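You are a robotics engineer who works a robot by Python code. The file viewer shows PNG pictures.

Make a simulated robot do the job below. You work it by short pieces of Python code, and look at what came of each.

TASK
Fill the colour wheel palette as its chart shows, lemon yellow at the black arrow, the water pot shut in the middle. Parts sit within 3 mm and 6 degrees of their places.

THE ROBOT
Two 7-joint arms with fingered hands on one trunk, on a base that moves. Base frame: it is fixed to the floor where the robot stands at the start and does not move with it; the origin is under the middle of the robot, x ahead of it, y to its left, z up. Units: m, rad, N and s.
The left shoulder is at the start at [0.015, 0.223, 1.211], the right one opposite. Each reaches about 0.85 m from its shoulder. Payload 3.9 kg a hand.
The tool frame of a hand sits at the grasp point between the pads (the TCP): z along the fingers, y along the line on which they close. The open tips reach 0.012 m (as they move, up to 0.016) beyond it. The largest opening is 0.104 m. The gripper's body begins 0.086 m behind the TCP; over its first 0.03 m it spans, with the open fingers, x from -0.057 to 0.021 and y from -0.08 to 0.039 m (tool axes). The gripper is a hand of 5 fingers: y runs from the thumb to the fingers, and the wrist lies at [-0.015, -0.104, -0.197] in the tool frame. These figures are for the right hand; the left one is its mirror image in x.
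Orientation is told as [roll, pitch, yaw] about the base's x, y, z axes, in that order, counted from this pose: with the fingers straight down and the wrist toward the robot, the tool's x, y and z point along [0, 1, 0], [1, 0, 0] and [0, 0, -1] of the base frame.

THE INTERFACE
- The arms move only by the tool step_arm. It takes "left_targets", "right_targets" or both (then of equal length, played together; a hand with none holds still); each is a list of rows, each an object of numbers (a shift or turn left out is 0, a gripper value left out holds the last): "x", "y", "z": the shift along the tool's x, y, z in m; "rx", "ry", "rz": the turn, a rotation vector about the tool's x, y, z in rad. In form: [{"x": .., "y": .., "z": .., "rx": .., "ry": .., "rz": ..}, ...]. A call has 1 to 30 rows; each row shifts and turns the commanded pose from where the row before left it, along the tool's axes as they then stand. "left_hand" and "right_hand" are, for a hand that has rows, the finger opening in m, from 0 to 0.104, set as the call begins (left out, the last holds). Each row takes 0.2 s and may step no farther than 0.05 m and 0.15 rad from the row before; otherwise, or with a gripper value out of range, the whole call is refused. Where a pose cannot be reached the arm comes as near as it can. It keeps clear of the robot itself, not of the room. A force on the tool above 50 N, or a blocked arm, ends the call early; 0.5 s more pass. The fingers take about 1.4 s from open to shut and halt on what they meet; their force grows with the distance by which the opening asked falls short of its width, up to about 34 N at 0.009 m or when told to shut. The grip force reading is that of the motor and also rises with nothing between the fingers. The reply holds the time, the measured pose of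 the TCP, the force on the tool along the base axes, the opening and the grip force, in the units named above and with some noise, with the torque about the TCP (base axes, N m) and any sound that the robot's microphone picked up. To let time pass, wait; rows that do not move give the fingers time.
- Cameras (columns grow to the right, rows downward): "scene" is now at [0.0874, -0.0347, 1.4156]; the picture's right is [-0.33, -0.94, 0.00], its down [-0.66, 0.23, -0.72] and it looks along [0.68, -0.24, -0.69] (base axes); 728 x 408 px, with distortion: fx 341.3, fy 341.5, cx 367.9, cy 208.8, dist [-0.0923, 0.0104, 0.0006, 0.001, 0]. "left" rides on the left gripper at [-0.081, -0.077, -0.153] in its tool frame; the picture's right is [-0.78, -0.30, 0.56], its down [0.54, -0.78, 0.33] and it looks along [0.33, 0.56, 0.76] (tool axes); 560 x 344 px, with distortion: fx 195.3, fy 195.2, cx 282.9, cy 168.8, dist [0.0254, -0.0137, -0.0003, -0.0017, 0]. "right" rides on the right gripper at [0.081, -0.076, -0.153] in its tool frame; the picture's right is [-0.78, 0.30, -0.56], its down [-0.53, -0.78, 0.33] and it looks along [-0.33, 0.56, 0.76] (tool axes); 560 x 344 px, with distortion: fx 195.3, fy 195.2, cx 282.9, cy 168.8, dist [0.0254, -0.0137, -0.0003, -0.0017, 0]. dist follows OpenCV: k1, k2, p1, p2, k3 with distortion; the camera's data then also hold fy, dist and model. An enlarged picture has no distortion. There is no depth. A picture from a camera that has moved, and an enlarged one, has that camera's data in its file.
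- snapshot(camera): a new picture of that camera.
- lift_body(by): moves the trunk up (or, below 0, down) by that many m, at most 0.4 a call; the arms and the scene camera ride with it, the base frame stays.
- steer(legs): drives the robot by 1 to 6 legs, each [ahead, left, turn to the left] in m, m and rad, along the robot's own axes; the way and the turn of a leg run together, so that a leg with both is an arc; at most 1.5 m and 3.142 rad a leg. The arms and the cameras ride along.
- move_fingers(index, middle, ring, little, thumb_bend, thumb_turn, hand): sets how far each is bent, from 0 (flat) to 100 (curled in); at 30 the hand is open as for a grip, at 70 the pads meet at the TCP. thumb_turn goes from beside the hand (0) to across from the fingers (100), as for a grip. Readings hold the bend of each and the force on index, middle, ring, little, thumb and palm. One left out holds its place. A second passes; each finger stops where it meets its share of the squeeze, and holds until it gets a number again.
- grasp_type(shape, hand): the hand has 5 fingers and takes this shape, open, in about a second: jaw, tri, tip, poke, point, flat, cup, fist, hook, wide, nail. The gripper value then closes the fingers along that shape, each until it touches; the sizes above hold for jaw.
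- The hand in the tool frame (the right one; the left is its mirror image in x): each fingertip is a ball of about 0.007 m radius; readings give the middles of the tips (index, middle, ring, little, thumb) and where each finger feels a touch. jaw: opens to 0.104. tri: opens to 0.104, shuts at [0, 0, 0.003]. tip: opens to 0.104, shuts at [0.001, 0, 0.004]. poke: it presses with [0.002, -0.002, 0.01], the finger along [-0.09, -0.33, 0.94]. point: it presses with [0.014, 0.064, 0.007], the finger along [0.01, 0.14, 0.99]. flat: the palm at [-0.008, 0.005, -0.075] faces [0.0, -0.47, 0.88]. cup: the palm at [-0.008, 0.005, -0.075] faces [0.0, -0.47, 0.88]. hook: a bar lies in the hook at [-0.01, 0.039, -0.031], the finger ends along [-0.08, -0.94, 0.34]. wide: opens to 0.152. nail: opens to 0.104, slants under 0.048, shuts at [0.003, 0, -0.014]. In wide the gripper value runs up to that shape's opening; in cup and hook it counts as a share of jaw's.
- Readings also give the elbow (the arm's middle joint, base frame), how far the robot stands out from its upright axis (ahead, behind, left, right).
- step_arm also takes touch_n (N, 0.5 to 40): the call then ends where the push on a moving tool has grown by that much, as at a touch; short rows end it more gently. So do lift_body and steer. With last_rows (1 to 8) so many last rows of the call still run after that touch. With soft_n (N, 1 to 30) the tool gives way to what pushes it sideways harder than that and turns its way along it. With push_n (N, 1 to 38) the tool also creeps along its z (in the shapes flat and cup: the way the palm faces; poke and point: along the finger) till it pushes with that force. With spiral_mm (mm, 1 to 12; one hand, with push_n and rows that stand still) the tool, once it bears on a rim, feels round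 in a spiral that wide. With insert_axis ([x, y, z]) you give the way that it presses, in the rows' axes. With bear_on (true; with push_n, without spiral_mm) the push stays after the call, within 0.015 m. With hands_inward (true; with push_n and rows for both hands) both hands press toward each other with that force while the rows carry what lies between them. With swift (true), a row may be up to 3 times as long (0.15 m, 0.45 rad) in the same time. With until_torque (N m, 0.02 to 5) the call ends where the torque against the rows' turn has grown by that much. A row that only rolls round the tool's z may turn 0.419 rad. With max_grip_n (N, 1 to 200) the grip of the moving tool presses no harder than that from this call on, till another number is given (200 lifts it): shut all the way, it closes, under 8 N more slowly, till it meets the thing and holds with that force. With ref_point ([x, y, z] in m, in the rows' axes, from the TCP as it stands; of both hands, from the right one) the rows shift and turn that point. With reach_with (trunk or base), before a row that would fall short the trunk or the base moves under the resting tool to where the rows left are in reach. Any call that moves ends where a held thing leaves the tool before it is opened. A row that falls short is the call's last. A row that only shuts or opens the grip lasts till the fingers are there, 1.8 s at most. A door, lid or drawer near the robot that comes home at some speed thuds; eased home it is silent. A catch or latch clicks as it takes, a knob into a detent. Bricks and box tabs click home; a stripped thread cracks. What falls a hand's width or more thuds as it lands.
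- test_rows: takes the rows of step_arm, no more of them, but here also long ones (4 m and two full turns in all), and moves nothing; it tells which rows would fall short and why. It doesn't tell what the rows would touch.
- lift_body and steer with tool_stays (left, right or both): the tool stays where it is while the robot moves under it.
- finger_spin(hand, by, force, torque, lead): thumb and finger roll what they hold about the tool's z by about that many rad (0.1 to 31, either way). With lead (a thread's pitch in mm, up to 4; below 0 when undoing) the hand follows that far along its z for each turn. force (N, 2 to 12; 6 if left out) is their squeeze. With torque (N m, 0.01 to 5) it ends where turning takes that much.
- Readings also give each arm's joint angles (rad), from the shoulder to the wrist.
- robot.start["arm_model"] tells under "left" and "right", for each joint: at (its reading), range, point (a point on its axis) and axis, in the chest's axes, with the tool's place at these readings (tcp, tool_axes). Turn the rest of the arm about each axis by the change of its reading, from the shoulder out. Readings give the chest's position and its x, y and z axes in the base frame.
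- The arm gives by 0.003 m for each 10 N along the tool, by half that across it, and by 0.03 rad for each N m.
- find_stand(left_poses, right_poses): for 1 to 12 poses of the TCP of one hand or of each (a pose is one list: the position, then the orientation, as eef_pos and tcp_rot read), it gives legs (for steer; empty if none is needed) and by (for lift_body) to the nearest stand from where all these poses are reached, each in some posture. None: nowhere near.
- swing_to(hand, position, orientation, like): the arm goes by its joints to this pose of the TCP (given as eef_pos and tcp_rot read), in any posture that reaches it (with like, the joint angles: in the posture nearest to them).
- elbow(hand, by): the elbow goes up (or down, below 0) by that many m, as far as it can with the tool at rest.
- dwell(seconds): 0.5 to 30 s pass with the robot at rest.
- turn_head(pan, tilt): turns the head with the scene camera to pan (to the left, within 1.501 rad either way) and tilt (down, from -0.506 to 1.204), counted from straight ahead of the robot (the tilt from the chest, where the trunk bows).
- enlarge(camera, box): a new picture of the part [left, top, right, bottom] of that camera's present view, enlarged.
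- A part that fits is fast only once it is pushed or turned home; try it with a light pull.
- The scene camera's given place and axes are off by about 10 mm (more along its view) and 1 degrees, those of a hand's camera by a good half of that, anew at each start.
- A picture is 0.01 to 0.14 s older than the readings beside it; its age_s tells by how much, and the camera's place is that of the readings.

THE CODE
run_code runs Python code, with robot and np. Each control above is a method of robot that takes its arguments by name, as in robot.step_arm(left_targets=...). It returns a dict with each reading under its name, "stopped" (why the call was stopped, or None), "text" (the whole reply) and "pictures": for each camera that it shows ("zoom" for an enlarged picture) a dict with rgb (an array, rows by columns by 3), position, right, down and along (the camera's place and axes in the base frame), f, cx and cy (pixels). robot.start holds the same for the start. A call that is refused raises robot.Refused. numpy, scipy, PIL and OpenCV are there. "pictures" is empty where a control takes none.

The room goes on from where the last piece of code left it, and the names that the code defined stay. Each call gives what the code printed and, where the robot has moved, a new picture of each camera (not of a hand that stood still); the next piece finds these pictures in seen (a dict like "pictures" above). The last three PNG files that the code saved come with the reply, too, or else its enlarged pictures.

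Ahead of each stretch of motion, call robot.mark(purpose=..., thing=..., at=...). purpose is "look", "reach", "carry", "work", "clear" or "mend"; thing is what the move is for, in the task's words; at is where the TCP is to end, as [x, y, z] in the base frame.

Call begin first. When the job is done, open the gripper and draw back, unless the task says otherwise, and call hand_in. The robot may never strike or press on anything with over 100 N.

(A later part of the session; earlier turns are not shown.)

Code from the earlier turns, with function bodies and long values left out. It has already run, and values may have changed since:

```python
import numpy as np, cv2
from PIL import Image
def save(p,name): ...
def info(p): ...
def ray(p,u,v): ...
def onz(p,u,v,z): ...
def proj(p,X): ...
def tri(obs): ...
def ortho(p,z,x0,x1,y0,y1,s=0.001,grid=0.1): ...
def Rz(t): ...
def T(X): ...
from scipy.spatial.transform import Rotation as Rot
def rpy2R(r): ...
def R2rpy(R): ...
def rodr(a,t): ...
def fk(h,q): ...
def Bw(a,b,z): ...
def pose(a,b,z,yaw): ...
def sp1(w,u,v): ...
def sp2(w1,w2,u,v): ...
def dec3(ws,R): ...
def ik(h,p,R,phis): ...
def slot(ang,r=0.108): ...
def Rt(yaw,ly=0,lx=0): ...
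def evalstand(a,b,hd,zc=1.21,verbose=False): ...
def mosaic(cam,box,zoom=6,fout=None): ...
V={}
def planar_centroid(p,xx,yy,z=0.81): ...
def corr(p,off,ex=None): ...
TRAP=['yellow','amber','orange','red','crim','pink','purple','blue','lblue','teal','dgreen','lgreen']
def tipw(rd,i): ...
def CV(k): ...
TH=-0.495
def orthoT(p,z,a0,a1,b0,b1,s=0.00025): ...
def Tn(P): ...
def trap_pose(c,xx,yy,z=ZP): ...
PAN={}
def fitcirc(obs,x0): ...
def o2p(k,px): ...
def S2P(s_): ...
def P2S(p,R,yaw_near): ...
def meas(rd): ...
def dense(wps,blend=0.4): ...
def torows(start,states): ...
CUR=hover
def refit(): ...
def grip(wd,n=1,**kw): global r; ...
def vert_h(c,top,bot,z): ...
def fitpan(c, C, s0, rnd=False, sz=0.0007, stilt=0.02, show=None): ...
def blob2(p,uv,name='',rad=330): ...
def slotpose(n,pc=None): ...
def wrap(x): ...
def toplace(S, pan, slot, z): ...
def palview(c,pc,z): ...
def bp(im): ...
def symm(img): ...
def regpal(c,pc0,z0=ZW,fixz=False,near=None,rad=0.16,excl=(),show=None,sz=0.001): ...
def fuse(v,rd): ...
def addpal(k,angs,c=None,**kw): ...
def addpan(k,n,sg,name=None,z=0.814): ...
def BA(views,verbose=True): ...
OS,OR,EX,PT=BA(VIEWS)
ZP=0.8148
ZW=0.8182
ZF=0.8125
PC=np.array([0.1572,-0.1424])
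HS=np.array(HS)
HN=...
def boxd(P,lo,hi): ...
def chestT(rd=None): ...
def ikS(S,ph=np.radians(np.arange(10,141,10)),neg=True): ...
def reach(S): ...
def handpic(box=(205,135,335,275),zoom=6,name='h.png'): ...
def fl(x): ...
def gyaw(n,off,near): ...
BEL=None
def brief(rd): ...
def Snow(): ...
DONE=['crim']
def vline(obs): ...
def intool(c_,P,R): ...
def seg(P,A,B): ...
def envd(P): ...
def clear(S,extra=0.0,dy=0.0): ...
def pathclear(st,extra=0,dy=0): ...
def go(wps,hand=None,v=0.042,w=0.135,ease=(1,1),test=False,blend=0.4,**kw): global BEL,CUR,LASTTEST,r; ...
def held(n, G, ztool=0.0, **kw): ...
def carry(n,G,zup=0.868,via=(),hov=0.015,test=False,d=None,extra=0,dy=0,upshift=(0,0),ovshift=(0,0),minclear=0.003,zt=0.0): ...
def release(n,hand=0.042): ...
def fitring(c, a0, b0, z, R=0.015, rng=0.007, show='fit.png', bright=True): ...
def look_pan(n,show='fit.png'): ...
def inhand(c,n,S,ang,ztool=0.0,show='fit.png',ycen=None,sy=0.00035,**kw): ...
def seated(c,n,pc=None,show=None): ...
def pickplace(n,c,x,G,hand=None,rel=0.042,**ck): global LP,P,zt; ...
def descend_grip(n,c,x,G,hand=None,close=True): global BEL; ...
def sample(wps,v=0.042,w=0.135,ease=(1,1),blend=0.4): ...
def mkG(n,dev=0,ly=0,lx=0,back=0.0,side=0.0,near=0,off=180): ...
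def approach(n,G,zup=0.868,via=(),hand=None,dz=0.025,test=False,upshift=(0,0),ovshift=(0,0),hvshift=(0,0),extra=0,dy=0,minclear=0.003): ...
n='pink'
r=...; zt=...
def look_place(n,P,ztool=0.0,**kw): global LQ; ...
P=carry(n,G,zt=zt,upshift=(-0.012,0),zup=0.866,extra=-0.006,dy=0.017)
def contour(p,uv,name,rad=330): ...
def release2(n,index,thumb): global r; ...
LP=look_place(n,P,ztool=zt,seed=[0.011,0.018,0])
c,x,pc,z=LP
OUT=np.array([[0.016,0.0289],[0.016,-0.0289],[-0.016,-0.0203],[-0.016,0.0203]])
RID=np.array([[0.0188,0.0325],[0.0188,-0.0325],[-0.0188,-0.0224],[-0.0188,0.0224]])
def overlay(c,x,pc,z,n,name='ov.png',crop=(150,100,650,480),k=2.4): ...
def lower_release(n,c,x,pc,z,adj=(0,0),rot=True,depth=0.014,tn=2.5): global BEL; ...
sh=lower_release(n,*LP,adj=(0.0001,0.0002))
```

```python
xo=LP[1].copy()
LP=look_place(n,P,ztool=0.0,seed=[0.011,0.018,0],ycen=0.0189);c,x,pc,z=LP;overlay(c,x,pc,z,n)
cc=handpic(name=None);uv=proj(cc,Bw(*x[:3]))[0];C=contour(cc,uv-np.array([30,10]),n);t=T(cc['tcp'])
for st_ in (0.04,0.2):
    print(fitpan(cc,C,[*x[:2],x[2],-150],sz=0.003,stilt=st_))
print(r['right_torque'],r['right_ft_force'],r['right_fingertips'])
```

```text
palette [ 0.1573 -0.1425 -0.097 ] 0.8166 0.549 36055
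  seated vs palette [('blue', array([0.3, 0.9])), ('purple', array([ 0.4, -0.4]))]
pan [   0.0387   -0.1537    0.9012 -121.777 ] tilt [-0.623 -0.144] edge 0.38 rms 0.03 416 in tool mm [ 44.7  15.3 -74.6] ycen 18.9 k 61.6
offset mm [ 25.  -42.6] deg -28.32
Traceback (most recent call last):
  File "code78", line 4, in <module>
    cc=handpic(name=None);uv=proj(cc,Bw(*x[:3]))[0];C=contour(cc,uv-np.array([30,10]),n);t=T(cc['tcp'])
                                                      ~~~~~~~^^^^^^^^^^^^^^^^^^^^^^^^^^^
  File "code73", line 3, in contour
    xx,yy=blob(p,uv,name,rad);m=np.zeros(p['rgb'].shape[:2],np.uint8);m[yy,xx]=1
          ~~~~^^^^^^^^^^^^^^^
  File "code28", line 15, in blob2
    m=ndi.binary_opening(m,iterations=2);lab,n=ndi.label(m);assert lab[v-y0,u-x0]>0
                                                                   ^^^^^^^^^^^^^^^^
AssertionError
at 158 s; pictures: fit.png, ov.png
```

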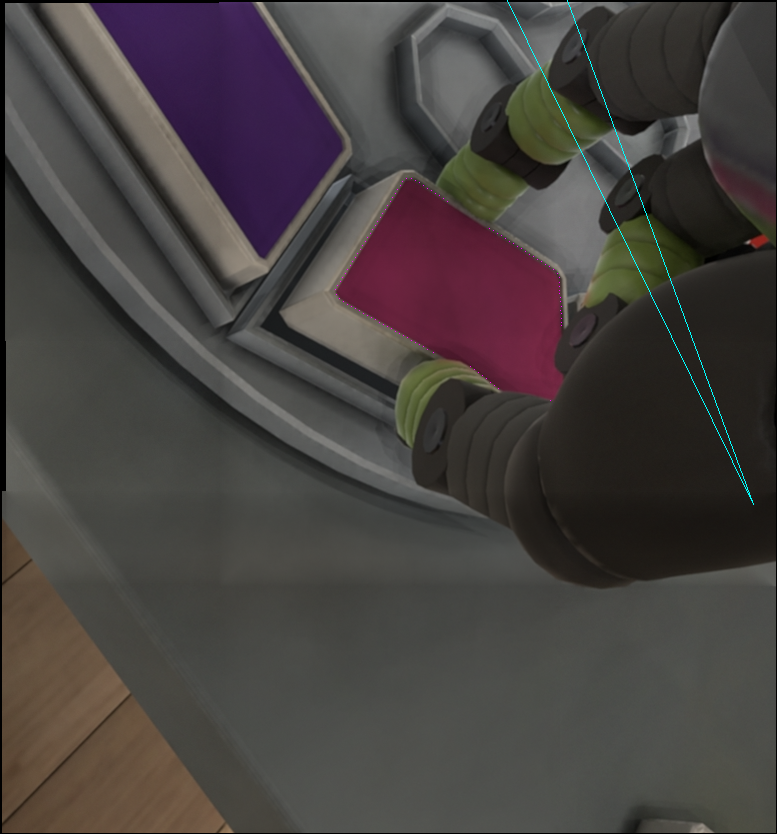

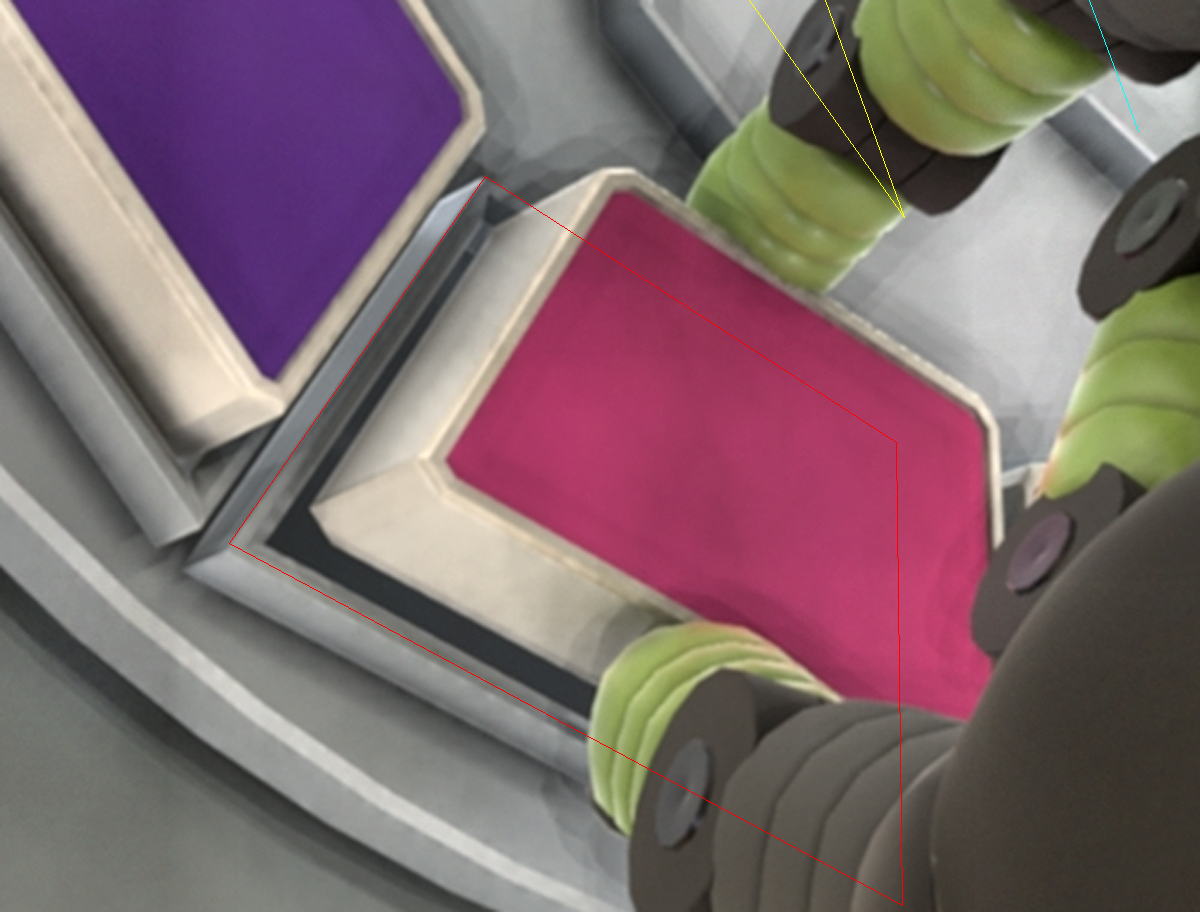

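```python
def inhand_trap(c,n,S,ang,ztool=0.0,show='fit.png',ycen=None,sy=0.00035,seed=None,stilt=0.04):
    R=Rz(-TH)@c['R'];t=T(c['tcp']);tp=np.array(r['right_fingertips']);mid=(tp[0]+tp[4])/2;mid[2]=0
    p0=t+R@mid;p0[2]=t[2]-ztool
    uv=proj(c,Bw(*(p0+R@np.array([0.008,0.002,0]))))[0]
    C=contour(c,uv,n);x,rms,N=fitpan(c,C,[*p0,ang],sz=0.0002,stilt=stilt,show=show)
    assert abs(x[2]-p0[2])<0.004,x
    if ycen is None: ycen=mid[1]+0.0004
    d=x[:3]-T(c['position']);d/=-d[2];dy=(R.T@d)[1];y0=(R.T@(x[:3]-t))[1]
    k=(dy*(ycen-y0)/sy**2)/(dy*dy/sy**2+1/0.0013**2);x[:3]+=k*d
    print('pan',x[:4],'tilt',x[4:6].round(3),'edge',round(x[6]*1e3,2),'rms',round(rms*1e3,2),N,'in tool mm',(R.T@(x[:3]-t)*1e3).round(1),'ycen',round(ycen*1e3,1),'k',round(k*1e3,1))
    return x
LP=look_place(n,P,ztool=0.0,ycen=0.0189,stilt=0.15);c,x,pc,z=LP;overlay(c,x,pc,z,n)
print(r['right_torque'],r['right_ft_force'],r['right_fingertips'],T(c['tcp']))
```

```text
palette [ 0.1573 -0.1425 -0.0996] 0.8165 0.564 33534
  seated vs palette [('blue', array([0.3, 0.9])), ('purple', array([ 0.4, -0.4]))]
pan [   0.0652   -0.1962    0.8303 -149.5907] tilt [ 0.019 -0.017] edge 0.13 rms 0.08 405 in tool mm [ 2.3 18.8  1.1] ycen 18.9 k 0.6
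offset mm [-1.5 -0.1] deg -0.51
[0.01, -0.01, 0.02] [-0.9, -0.2, 1.2] [[0.0082, 0.0389, 0.0034], [-0.0087, -0.0024, -0.0469], [-0.024, -0.0076, -0.055], [-0.0355, -0.0076, -0.0612], [0.0005, -0.0035, 0.0005]] [ 0.0491 -0.2062  0.8309]
at 158 s; pictures: fit.png, ov.png
```

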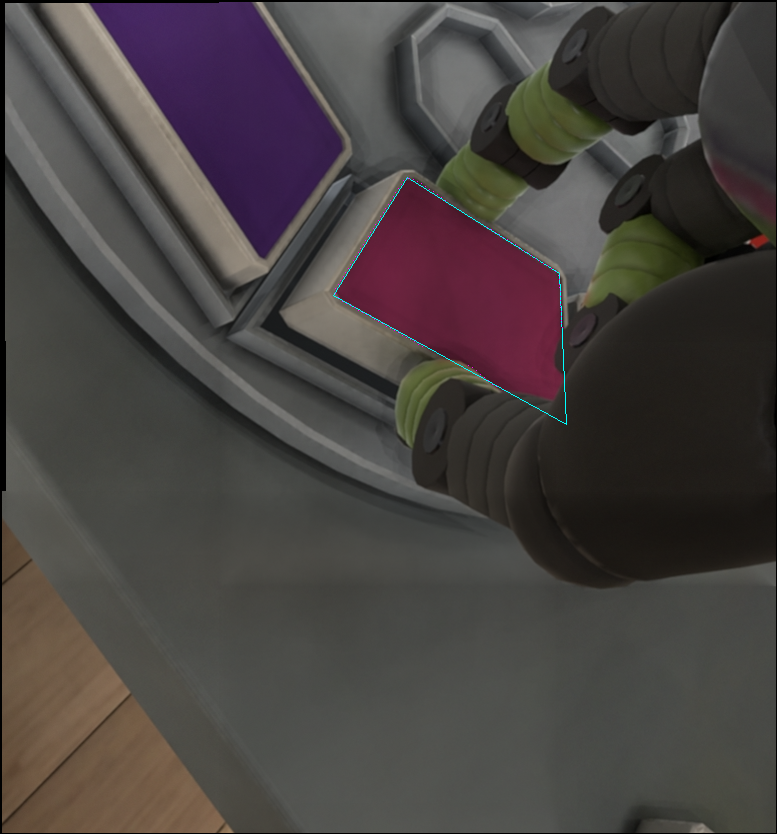

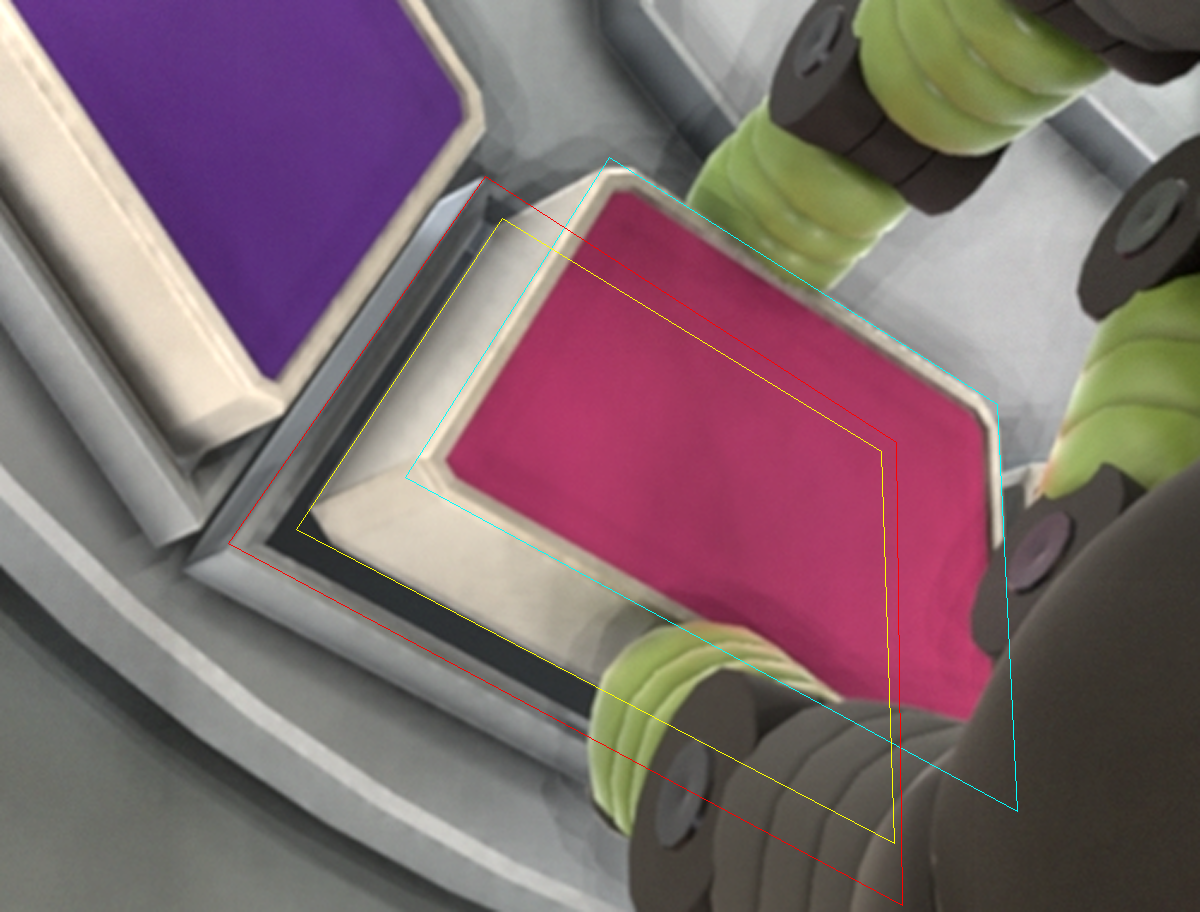

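```python
sh=lower_release(n,*LP,adj=(-0.0003,-0.0002))
if sh<0.0035: release2(n,42,65)
```

```text
t 159.2 stop stopped in row 3 (right hand): the force on the tool changed by as muc S [ 0.0472 -0.208   0.8295 24.0213 -5.7829 -2.1308] F [0.4, 0.7, 0.0] w 0.028 ff [4.3, 0.0, 0.0, 0.0, 4.4, 0.0] 
  q [1.374, 0.489, -2.08, 2.201, 0.552, -1.723, 2.234] elb [ 0.1793 -0.3978  1.1356] touch [[0.0073, 0.035, 0.0037], None, None, None, [0.0014, 0.0027, 0.0011]]
short of seat mm 3.5
at 159 s; pictures: scene, right
```

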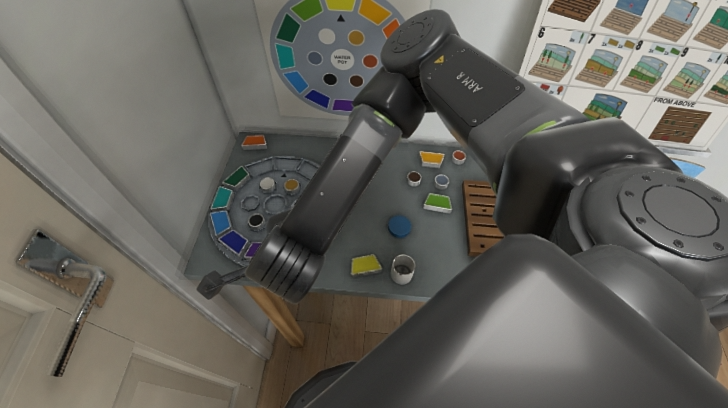

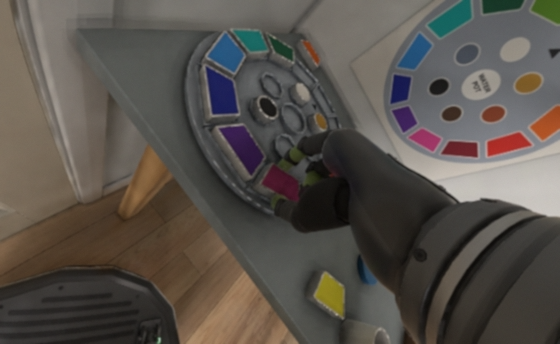

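```python
LP=look_place(n,P,ztool=0.0,ycen=0.0187,stilt=0.15);c,x,pc,z=LP;overlay(c,x,pc,z,n)
if np.linalg.norm(slotpose(n,pc)[:2]-x[:2])<0.0012 and x[2]-z<0.0132: release2(n,42,65)
```

```text
palette [ 0.1574 -0.1426  0.019 ] 0.8184 0.558 36185
  seated vs palette [('blue', array([0.3, 0.9])), ('purple', array([ 0.3, -0.4]))]
pan [   0.0631   -0.1965    0.8298 -149.9202] tilt [ 0.005 -0.028] edge 0.11 rms 0.09 424 in tool mm [ 3.6 18.8 -0.7] ycen 18.7 k -1.0
offset mm [ 0.9 -0.1] deg -0.06
t 160.2 stop  S [ 0.0474 -0.2079  0.8298 24.0235 -5.7257 -2.1306] F [0.2, 0.8, 0.4] w 0.0432 ff [0.0, 0.0, 0.1, 0.0, 0.0, 0.1] 
  q [1.375, 0.489, -2.079, 2.201, 0.552, -1.723, 2.234] elb [ 0.1798 -0.3987  1.1395] touch None
[[0.0069, 0.0435, 0.0042], [-0.0087, -0.0024, -0.0469], [-0.024, -0.0076, -0.055], [-0.0355, -0.0076, -0.0612], [-0.0011, -0.0126, 0.0021]] [42.0, 93.0, 95.0, 97.0, 65.0, 100.0]
palette [ 0.1576 -0.1426 -0.015 ] 0.8184 0.542 36864
pink radial/tang mm [-0.   0.6] deg -0.6 z 0.8267 tilt [0.01  0.003] edge 0.27 rms 0.06 595
at 160 s; pictures: scene, right, fit.png, ov.png, h.png
```

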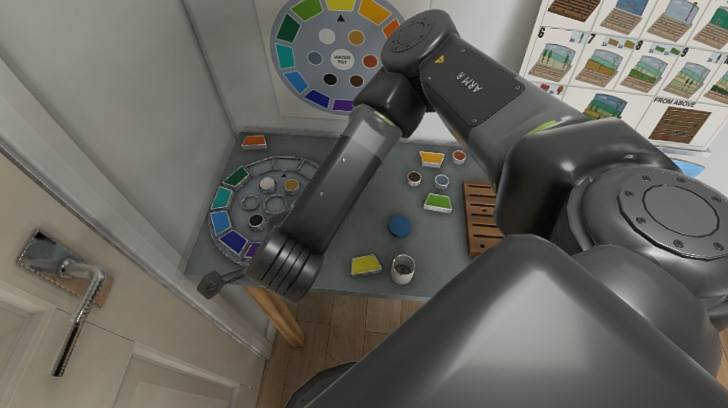

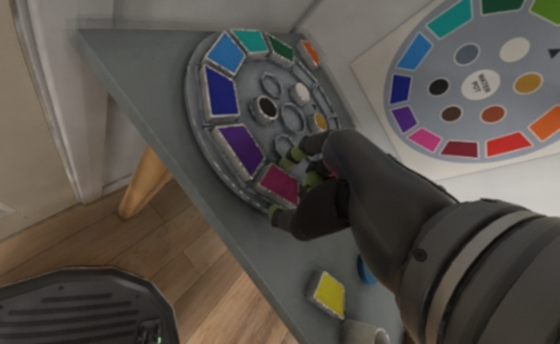

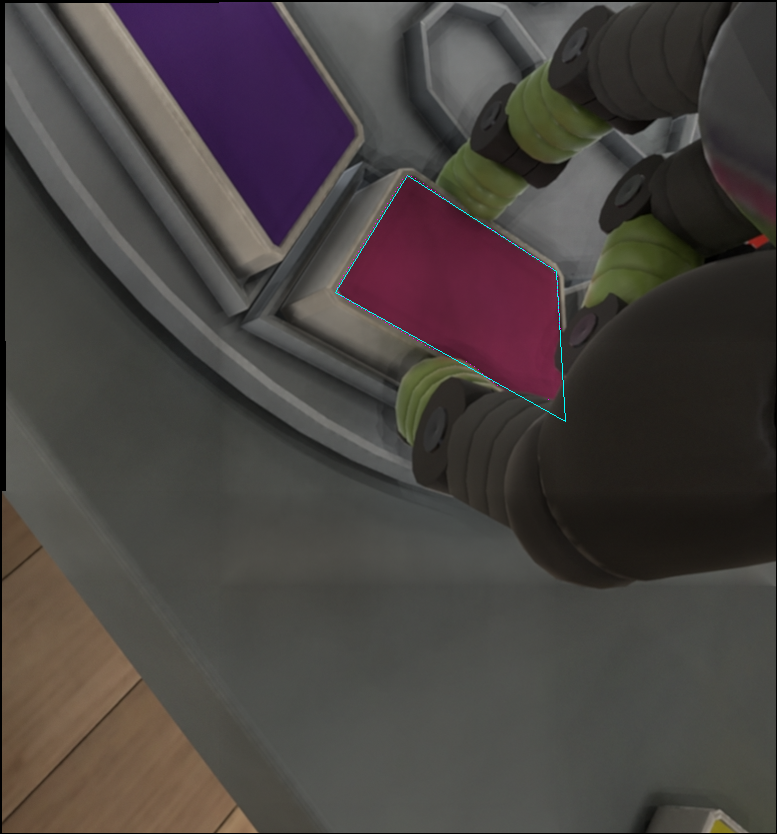

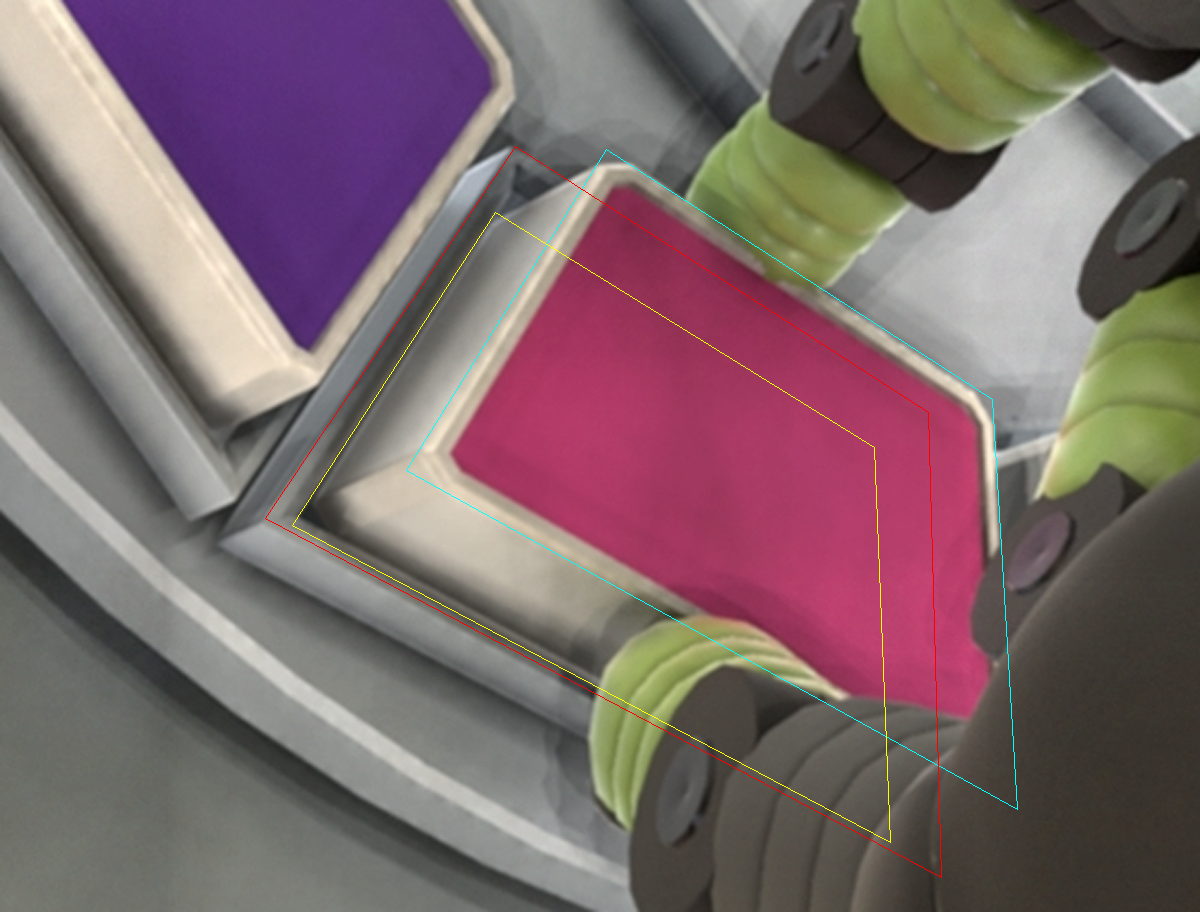

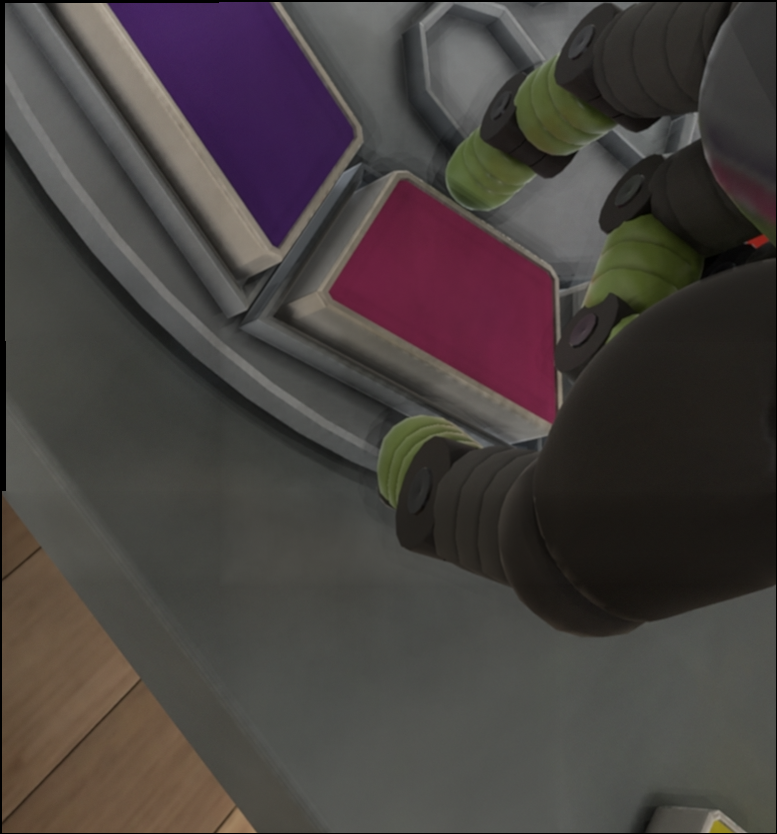

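```python
n='orange'
def mkG2(n,dev,ly,lx,cen):
    y=gyaw(n,180,0)+dev;R=Rt(y,ly,lx);v=R@np.array(cen);return np.r_[PAN[n][:2]-v[:2],ZP-0.0028-v[2],y,ly,lx]
for dev in (-3,0,3):
  for ly in (8,11,14):
    for lx in (0,):
        G=mkG2(n,dev,ly,lx,(0.003,0.0167,0.0032));pn=PAN[n].copy();pn[2]+=4;P=toplace(G,pn,slotpose(n),0.828)
        H=HS.copy();H[:3,1]+=0.0145*np.array([1,.75,.5]);H[:3,0]+=0.005;D=envd(G[:3]+H[:,:3]@Rt(*G[3:]).T)-H[:,3:4]
        print(dev,ly,lx,'back',round(D[:,0].min()*1e3,1),HN[D[:,0].argmin()],'left',round(D[:,1].min()*1e3,1),'place',clear(P,0,0.015),'yaw',round(G[3]),round(P[3]),'reach',round(reach(G),2),round(reach(P),2))
```

```text
-3 8 0 back 9.8 pip left 5.0 place (0.0258, 'wrist/back') yaw 5 113 reach 0.85 0.92
-3 11 0 back 9.6 pip left 14.8 place (0.0164, 'wrist/back') yaw 5 113 reach 0.88 0.87
-3 14 0 back 9.4 pip left 24.7 place (0.0072, 'wrist/back') yaw 5 113 reach 0.91 0.83
0 8 0 back 10.0 pip left 10.7 place (0.021, 'wrist/back') yaw 8 116 reach 0.87 0.89
0 11 0 back 9.7 pip left 20.4 place (0.0119, 'wrist/back') yaw 8 116 reach 0.9 0.85
0 14 0 back 9.5 pip left 30.3 place (0.0029, 'wrist/back') yaw 8 116 reach 0.93 0.82
3 8 0 back 10.3 pip left 16.5 place (0.0165, 'wrist/back') yaw 11 119 reach 0.89 0.88
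3 11 0 back 10.0 pip left 26.1 place (0.0076, 'wrist/back') yaw 11 119 reach 0.92 0.84
3 14 0 back 9.6 pip left 35.9 place (-0.0012, 'wrist/back') yaw 11 119 reach 0.95 0.81
at 160 s; pictures: none, as the robot has not moved
```

```python
G=mkG2(n,0,9.5,0,(0.003,0.0167,0.0032));G[2]-=0.001;print(G)
approach(n,G,ovshift=(-0.012,-0.01),hvshift=(-0.003,-0.002),dy=0.0145)
c,x=look_pan(n)
```

```text
[ 0.3159 -0.056   0.8137  8.3785  9.5     0.    ]
11 every row is in reach
clear (0.0122, 'pip/back') at grasp (0.0092, 'pip/back') reach 0.89
t 163.4 stop  S [ 0.3122 -0.0607  0.8355  8.3565  9.339   0.4065] F [-0.1, 0.1, 0.6] w 0.0432 ff [0.0, 0.0, 0.0, 0.0, 0.1, 0.1] 
  q [1.391, 0.501, -1.836, 1.215, 0.806, -1.014, 1.777] elb [ 0.1826 -0.3967  1.1477] touch None
orange seen [   0.3302   -0.0501    0.8149 -171.9244] vs map [-1.7  0. ] edge 0.22 rms 0.06 650 tcp [ 0.3122 -0.0602  0.8356]
at 163 s; pictures: scene, right, fit.png
```

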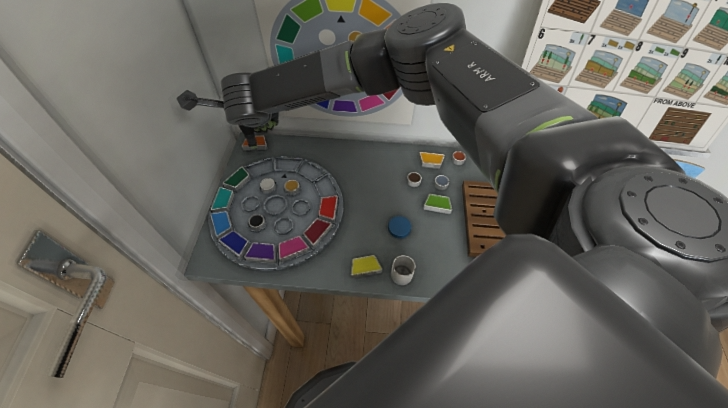

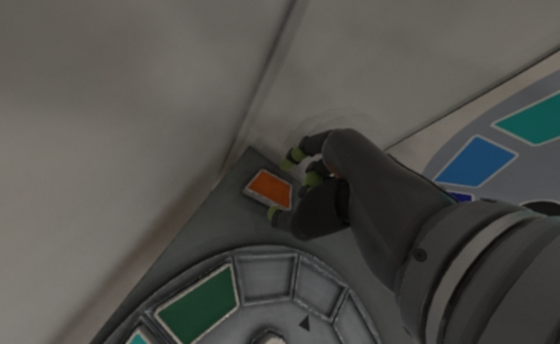

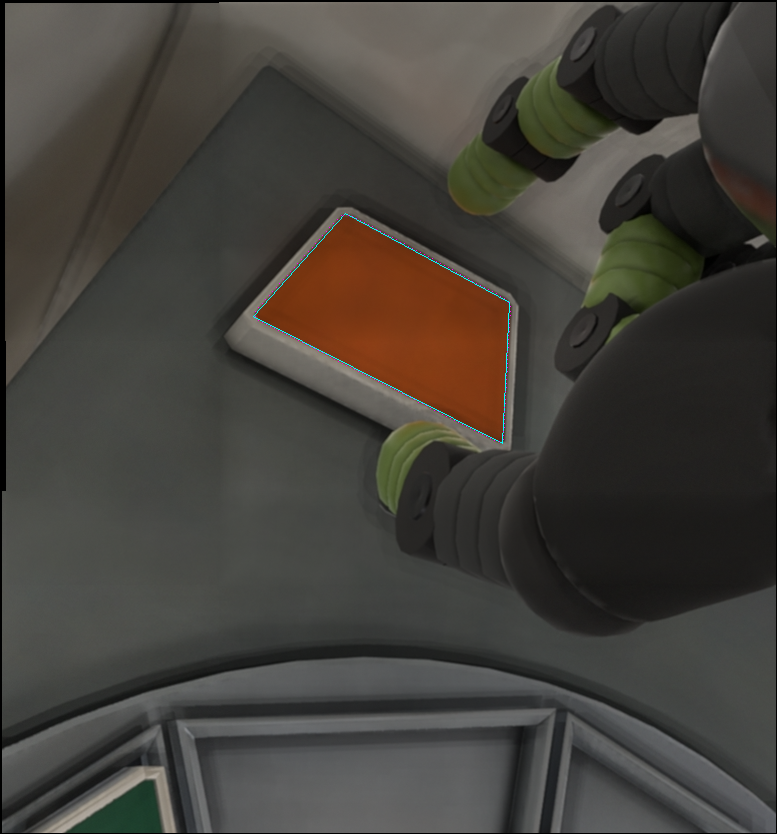

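```python
G[2]=0.8143
G=descend_grip(n,c,x,G,close=False)
if G is not None and max(r['right_finger forces'])<0.6:
    r=robot.move_fingers(index=56,thumb_bend=76,hand='right');brief(r);print(r['right_fingertips'],r['right_bend'],r['right_gripper_force'])
    tc=r['right_touch'];YC=(tc[0][1]+tc[4][1])/2
    zt=held(n,G,ycen=YC,ztool=-0.0005)
    P=carry(n,G,zt=zt,upshift=(-0.012,-0.006),ovshift=(-0.006,0),zup=0.866,extra=-0.006,dy=0.016,test=True)
```

```text
t 165.0 stop  S [ 0.3146 -0.0555  0.8149  7.8591  9.4538 -0.0581] F [0.0, -0.1, -0.7] w 0.0432 ff [0.1, 0.0, 0.0, 0.1, 0.0, 0.0] 
  q [1.363, 0.457, -1.862, 1.14, 0.792, -0.972, 1.801] elb [ 0.1746 -0.386   1.1343] touch None
t 166.3 stop  S [ 0.3146 -0.0558  0.815   7.859   9.3965 -0.0581] F [0.2, -0.7, -0.4] w 0.0282 ff [4.1, 0.0, 0.1, 0.0, 4.1, 0.0] 
  q [1.361, 0.459, -1.862, 1.14, 0.792, -0.972, 1.801] elb [ 0.1746 -0.386   1.1343] touch [[0.0073, 0.0353, 0.0033], None, None, None, [-0.0003, 0.004, 0.0008]]
[[0.0068, 0.0396, 0.0041], [-0.0087, -0.0024, -0.0469], [-0.024, -0.0076, -0.055], [-0.0355, -0.0076, -0.0612], [0.0004, -0.0016, 0.0008]] [45.0, 93.0, 95.0, 96.0, 73.0, 100.0] 4.2
pan [   0.3337   -0.0489    0.8151 -168.7345] tilt [ 0.005 -0.012] edge 0.31 rms 0.06 388 in tool mm [ 3.4 19.7 -0.1] ycen 19.7 k -0.1
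18 every row is in reach
clear (0.0141, 'pip/back') place [  0.2228  -0.252    0.8263 116.7602   9.5      0.    ] (0.0141, 'wrist/back')
at 166 s; pictures: scene, right, fit.png
```

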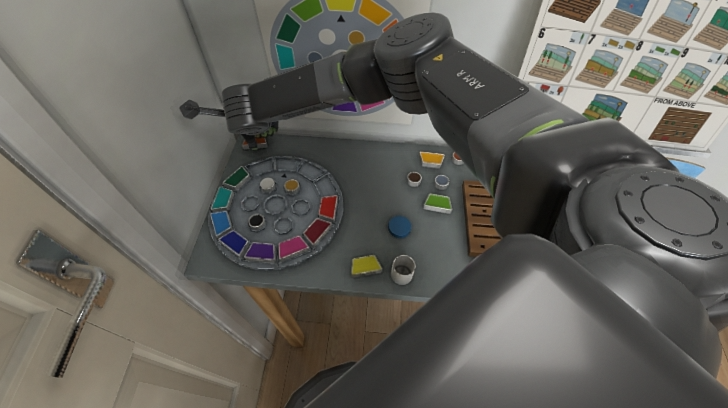

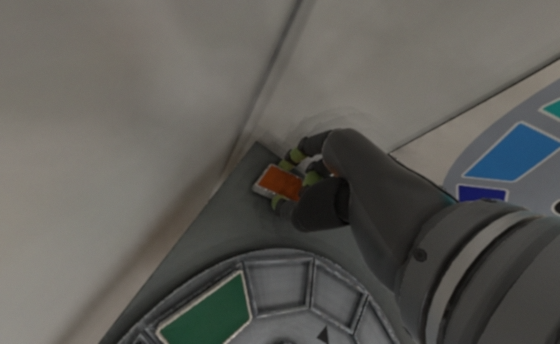

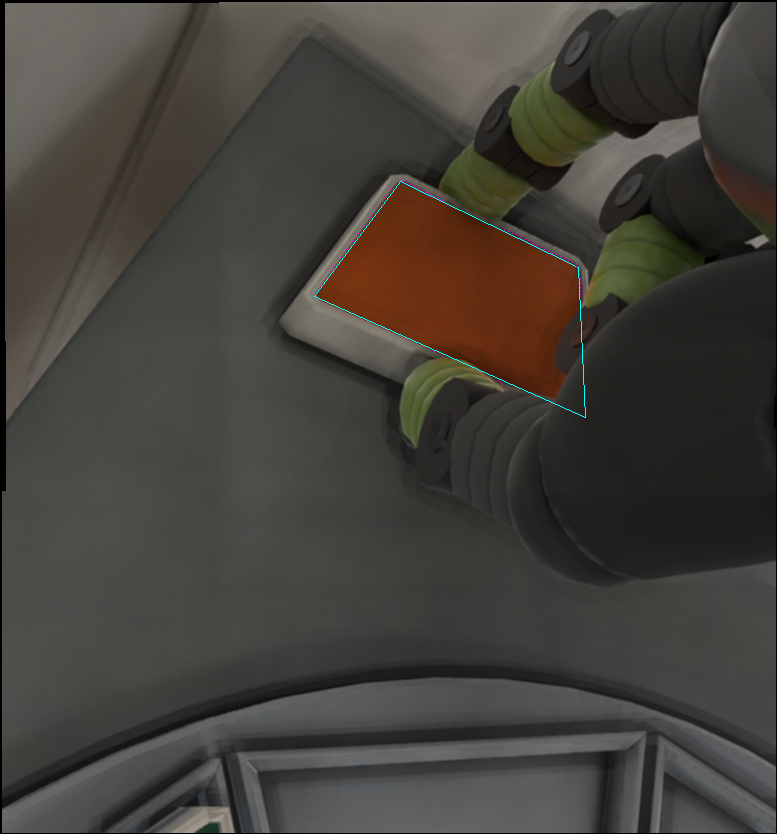

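```python
P=carry(n,G,zt=zt,upshift=(-0.012,-0.006),ovshift=(-0.006,0),zup=0.866,extra=-0.006,dy=0.016)
tc=r['right_touch'];YC=(YC+(tc[0][1]+tc[4][1])/2)/2;print(YC,r['right_fingertips'])
LP=look_place(n,P,ztool=zt,ycen=YC,stilt=0.08);print(LQ)
V['sx']=mosaic('scene',[260,140,380,208],zoom=6);save(V['sx'],'sx.png');cs=corr(V['sx'],OS)
c,x,pc,z=LP;uv=proj(cs,Bw(*x[:3]))[0]
print(regpal(corr(mosaic('scene',[200,145,350,275],zoom=4),OS),np.r_[PC,0],z0=ZW,fixz=True,excl=DONE+[n]))
print(fitpan(cs,contour(cs,uv+np.array([0,12]),n),[*x[:2],x[2]+ZW-z,-60],sz=1e-4,stilt=0.02),slotpose(n))
```

```text
18 every row is in reach
clear (0.0141, 'pip/back') place [  0.2228  -0.252    0.8263 116.7602   9.5      0.    ] (0.0141, 'wrist/back')
t 171.0 stop  S [  0.2225  -0.2506   0.8436 116.6927   9.3392   0.1161] F [-0.3, -0.3, -0.6] w 0.0281 ff [3.9, 0.0, 0.0, 0.1, 4.0, 0.1] 
  q [1.344, 1.04, -1.766, 1.445, 2.218, -0.92, -1.154] elb [ 0.1937 -0.5715  1.1598] touch [[0.0072, 0.0354, 0.0039], None, None, None, [-0.0001, 0.0037, 0.0014]]
0.0196 [[0.0068, 0.0396, 0.0041], [-0.0087, -0.0024, -0.0469], [-0.024, -0.0076, -0.055], [-0.0355, -0.0076, -0.0612], [0.0004, -0.0016, 0.0008]]
palette [ 0.1564 -0.1431  0.0803] 0.8195 0.488 28187
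  seated vs palette [('crim', array([-0.6,  0.2])), ('red', array([-0.3,  0.5]))]
pan [  0.2111  -0.2348   0.8445 -58.64  ] tilt [-0.004 -0.026] edge 0.27 rms 0.05 422 in tool mm [ 3.6 19.7 -0.8] ycen 19.6 k -0.7
offset mm [-0.7 -1.7] deg -1.28
True
(array([ 0.1574, -0.1421,  0.0482]), 0.8182, np.float64(0.82), 33798)
(array([  0.2111,  -0.2334,   0.8432, -58.274 ,  -0.0032,  -0.024 ,   0.0003]), np.float64(8.124905245692599e-05), 194) [  0.2111  -0.2359 -60.05  ]
at 171 s; pictures: scene, right, fit.png, sx.png
```

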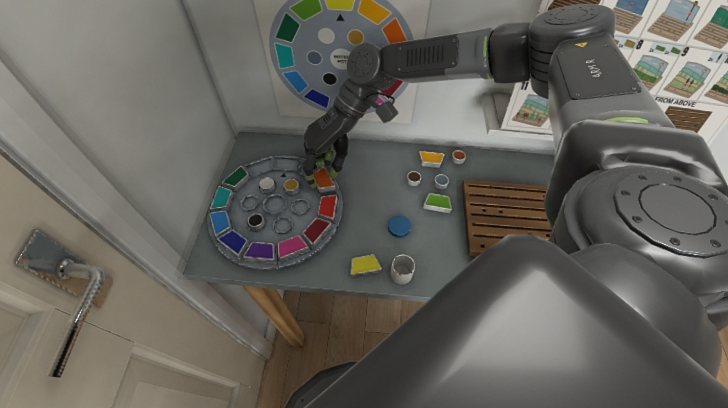

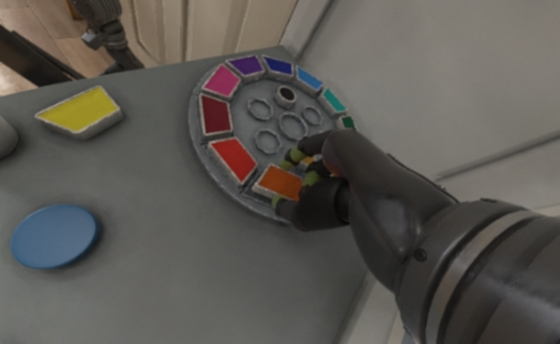

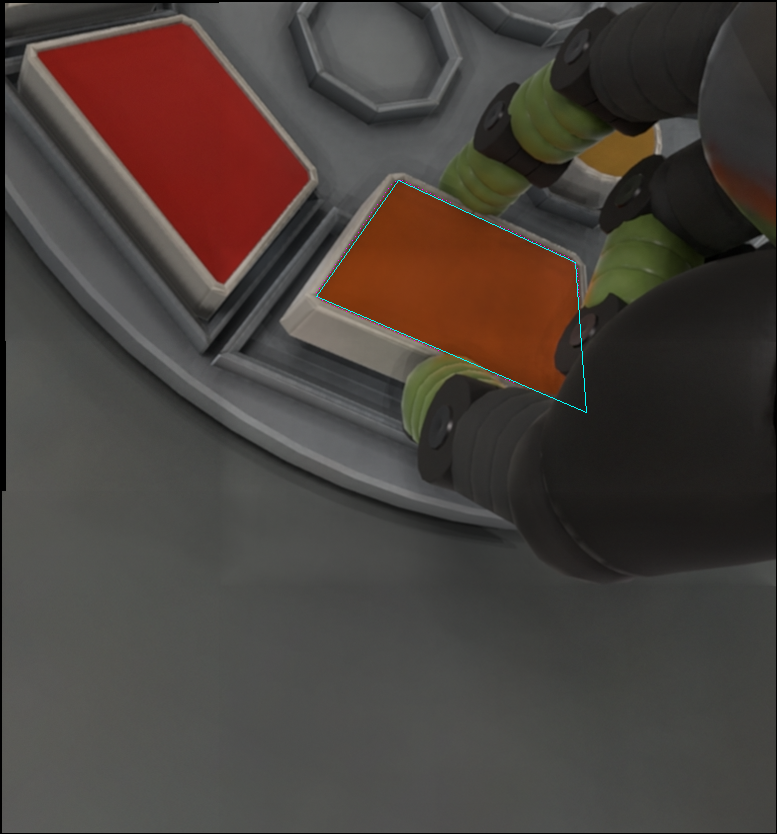

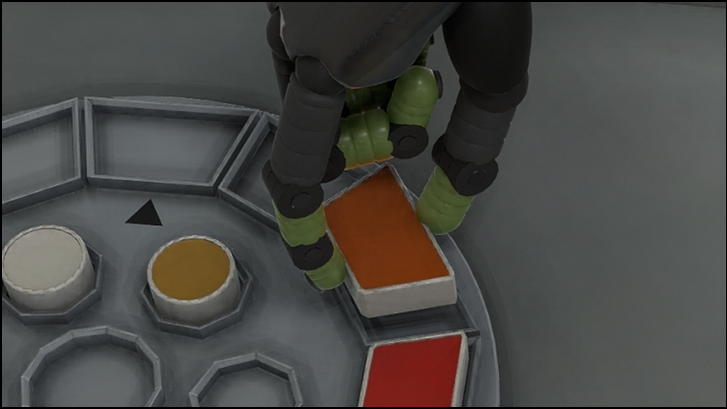

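```python
x[3]+=0.2
sh=lower_release(n,c,x,pc,z,adj=(0.0003,-0.0001))
if sh<0.004: release2(n,42,66)
```

```text
t 172.6 stop  S [  0.2217  -0.2539   0.8274 115.451    9.3965   0.    ] F [0.3, -0.1, 0.8] w 0.0282 ff [3.9, 0.1, 0.1, 0.1, 4.1, 0.0] 
  q [1.33, 1.037, -1.799, 1.438, 2.241, -0.871, -1.175] elb [ 0.1956 -0.5722  1.1577] touch [[0.0074, 0.0351, 0.0041], None, None, None, [0.0003, 0.004, 0.0013]]
short of seat mm 0.5
t 173.5 stop  S [  0.2214  -0.2536   0.8264 115.451    9.3965   0.    ] F [0.3, 0.3, -1.3] w 0.0413 ff [0.0, 0.1, 0.0, 0.0, 0.0, 0.0] 
  q [1.328, 1.035, -1.799, 1.436, 2.241, -0.871, -1.175] elb [ 0.1975 -0.5719  1.1581] touch None
[[0.0064, 0.0443, 0.0043], [-0.0087, -0.0024, -0.0469], [-0.024, -0.0076, -0.055], [-0.0355, -0.0076, -0.0612], [-0.0019, -0.012, 0.0033]] [42.0, 93.0, 95.0, 96.0, 67.0, 100.0]
palette [ 0.1566 -0.1443  0.0074] 0.8183 0.48 29491
orange radial/tang mm [-0.3 -0. ] deg -0.1 z 0.8267 tilt [ 0.004 -0.003] edge 0.24 rms 0.05 564
at 174 s; pictures: scene, right, h.png
```

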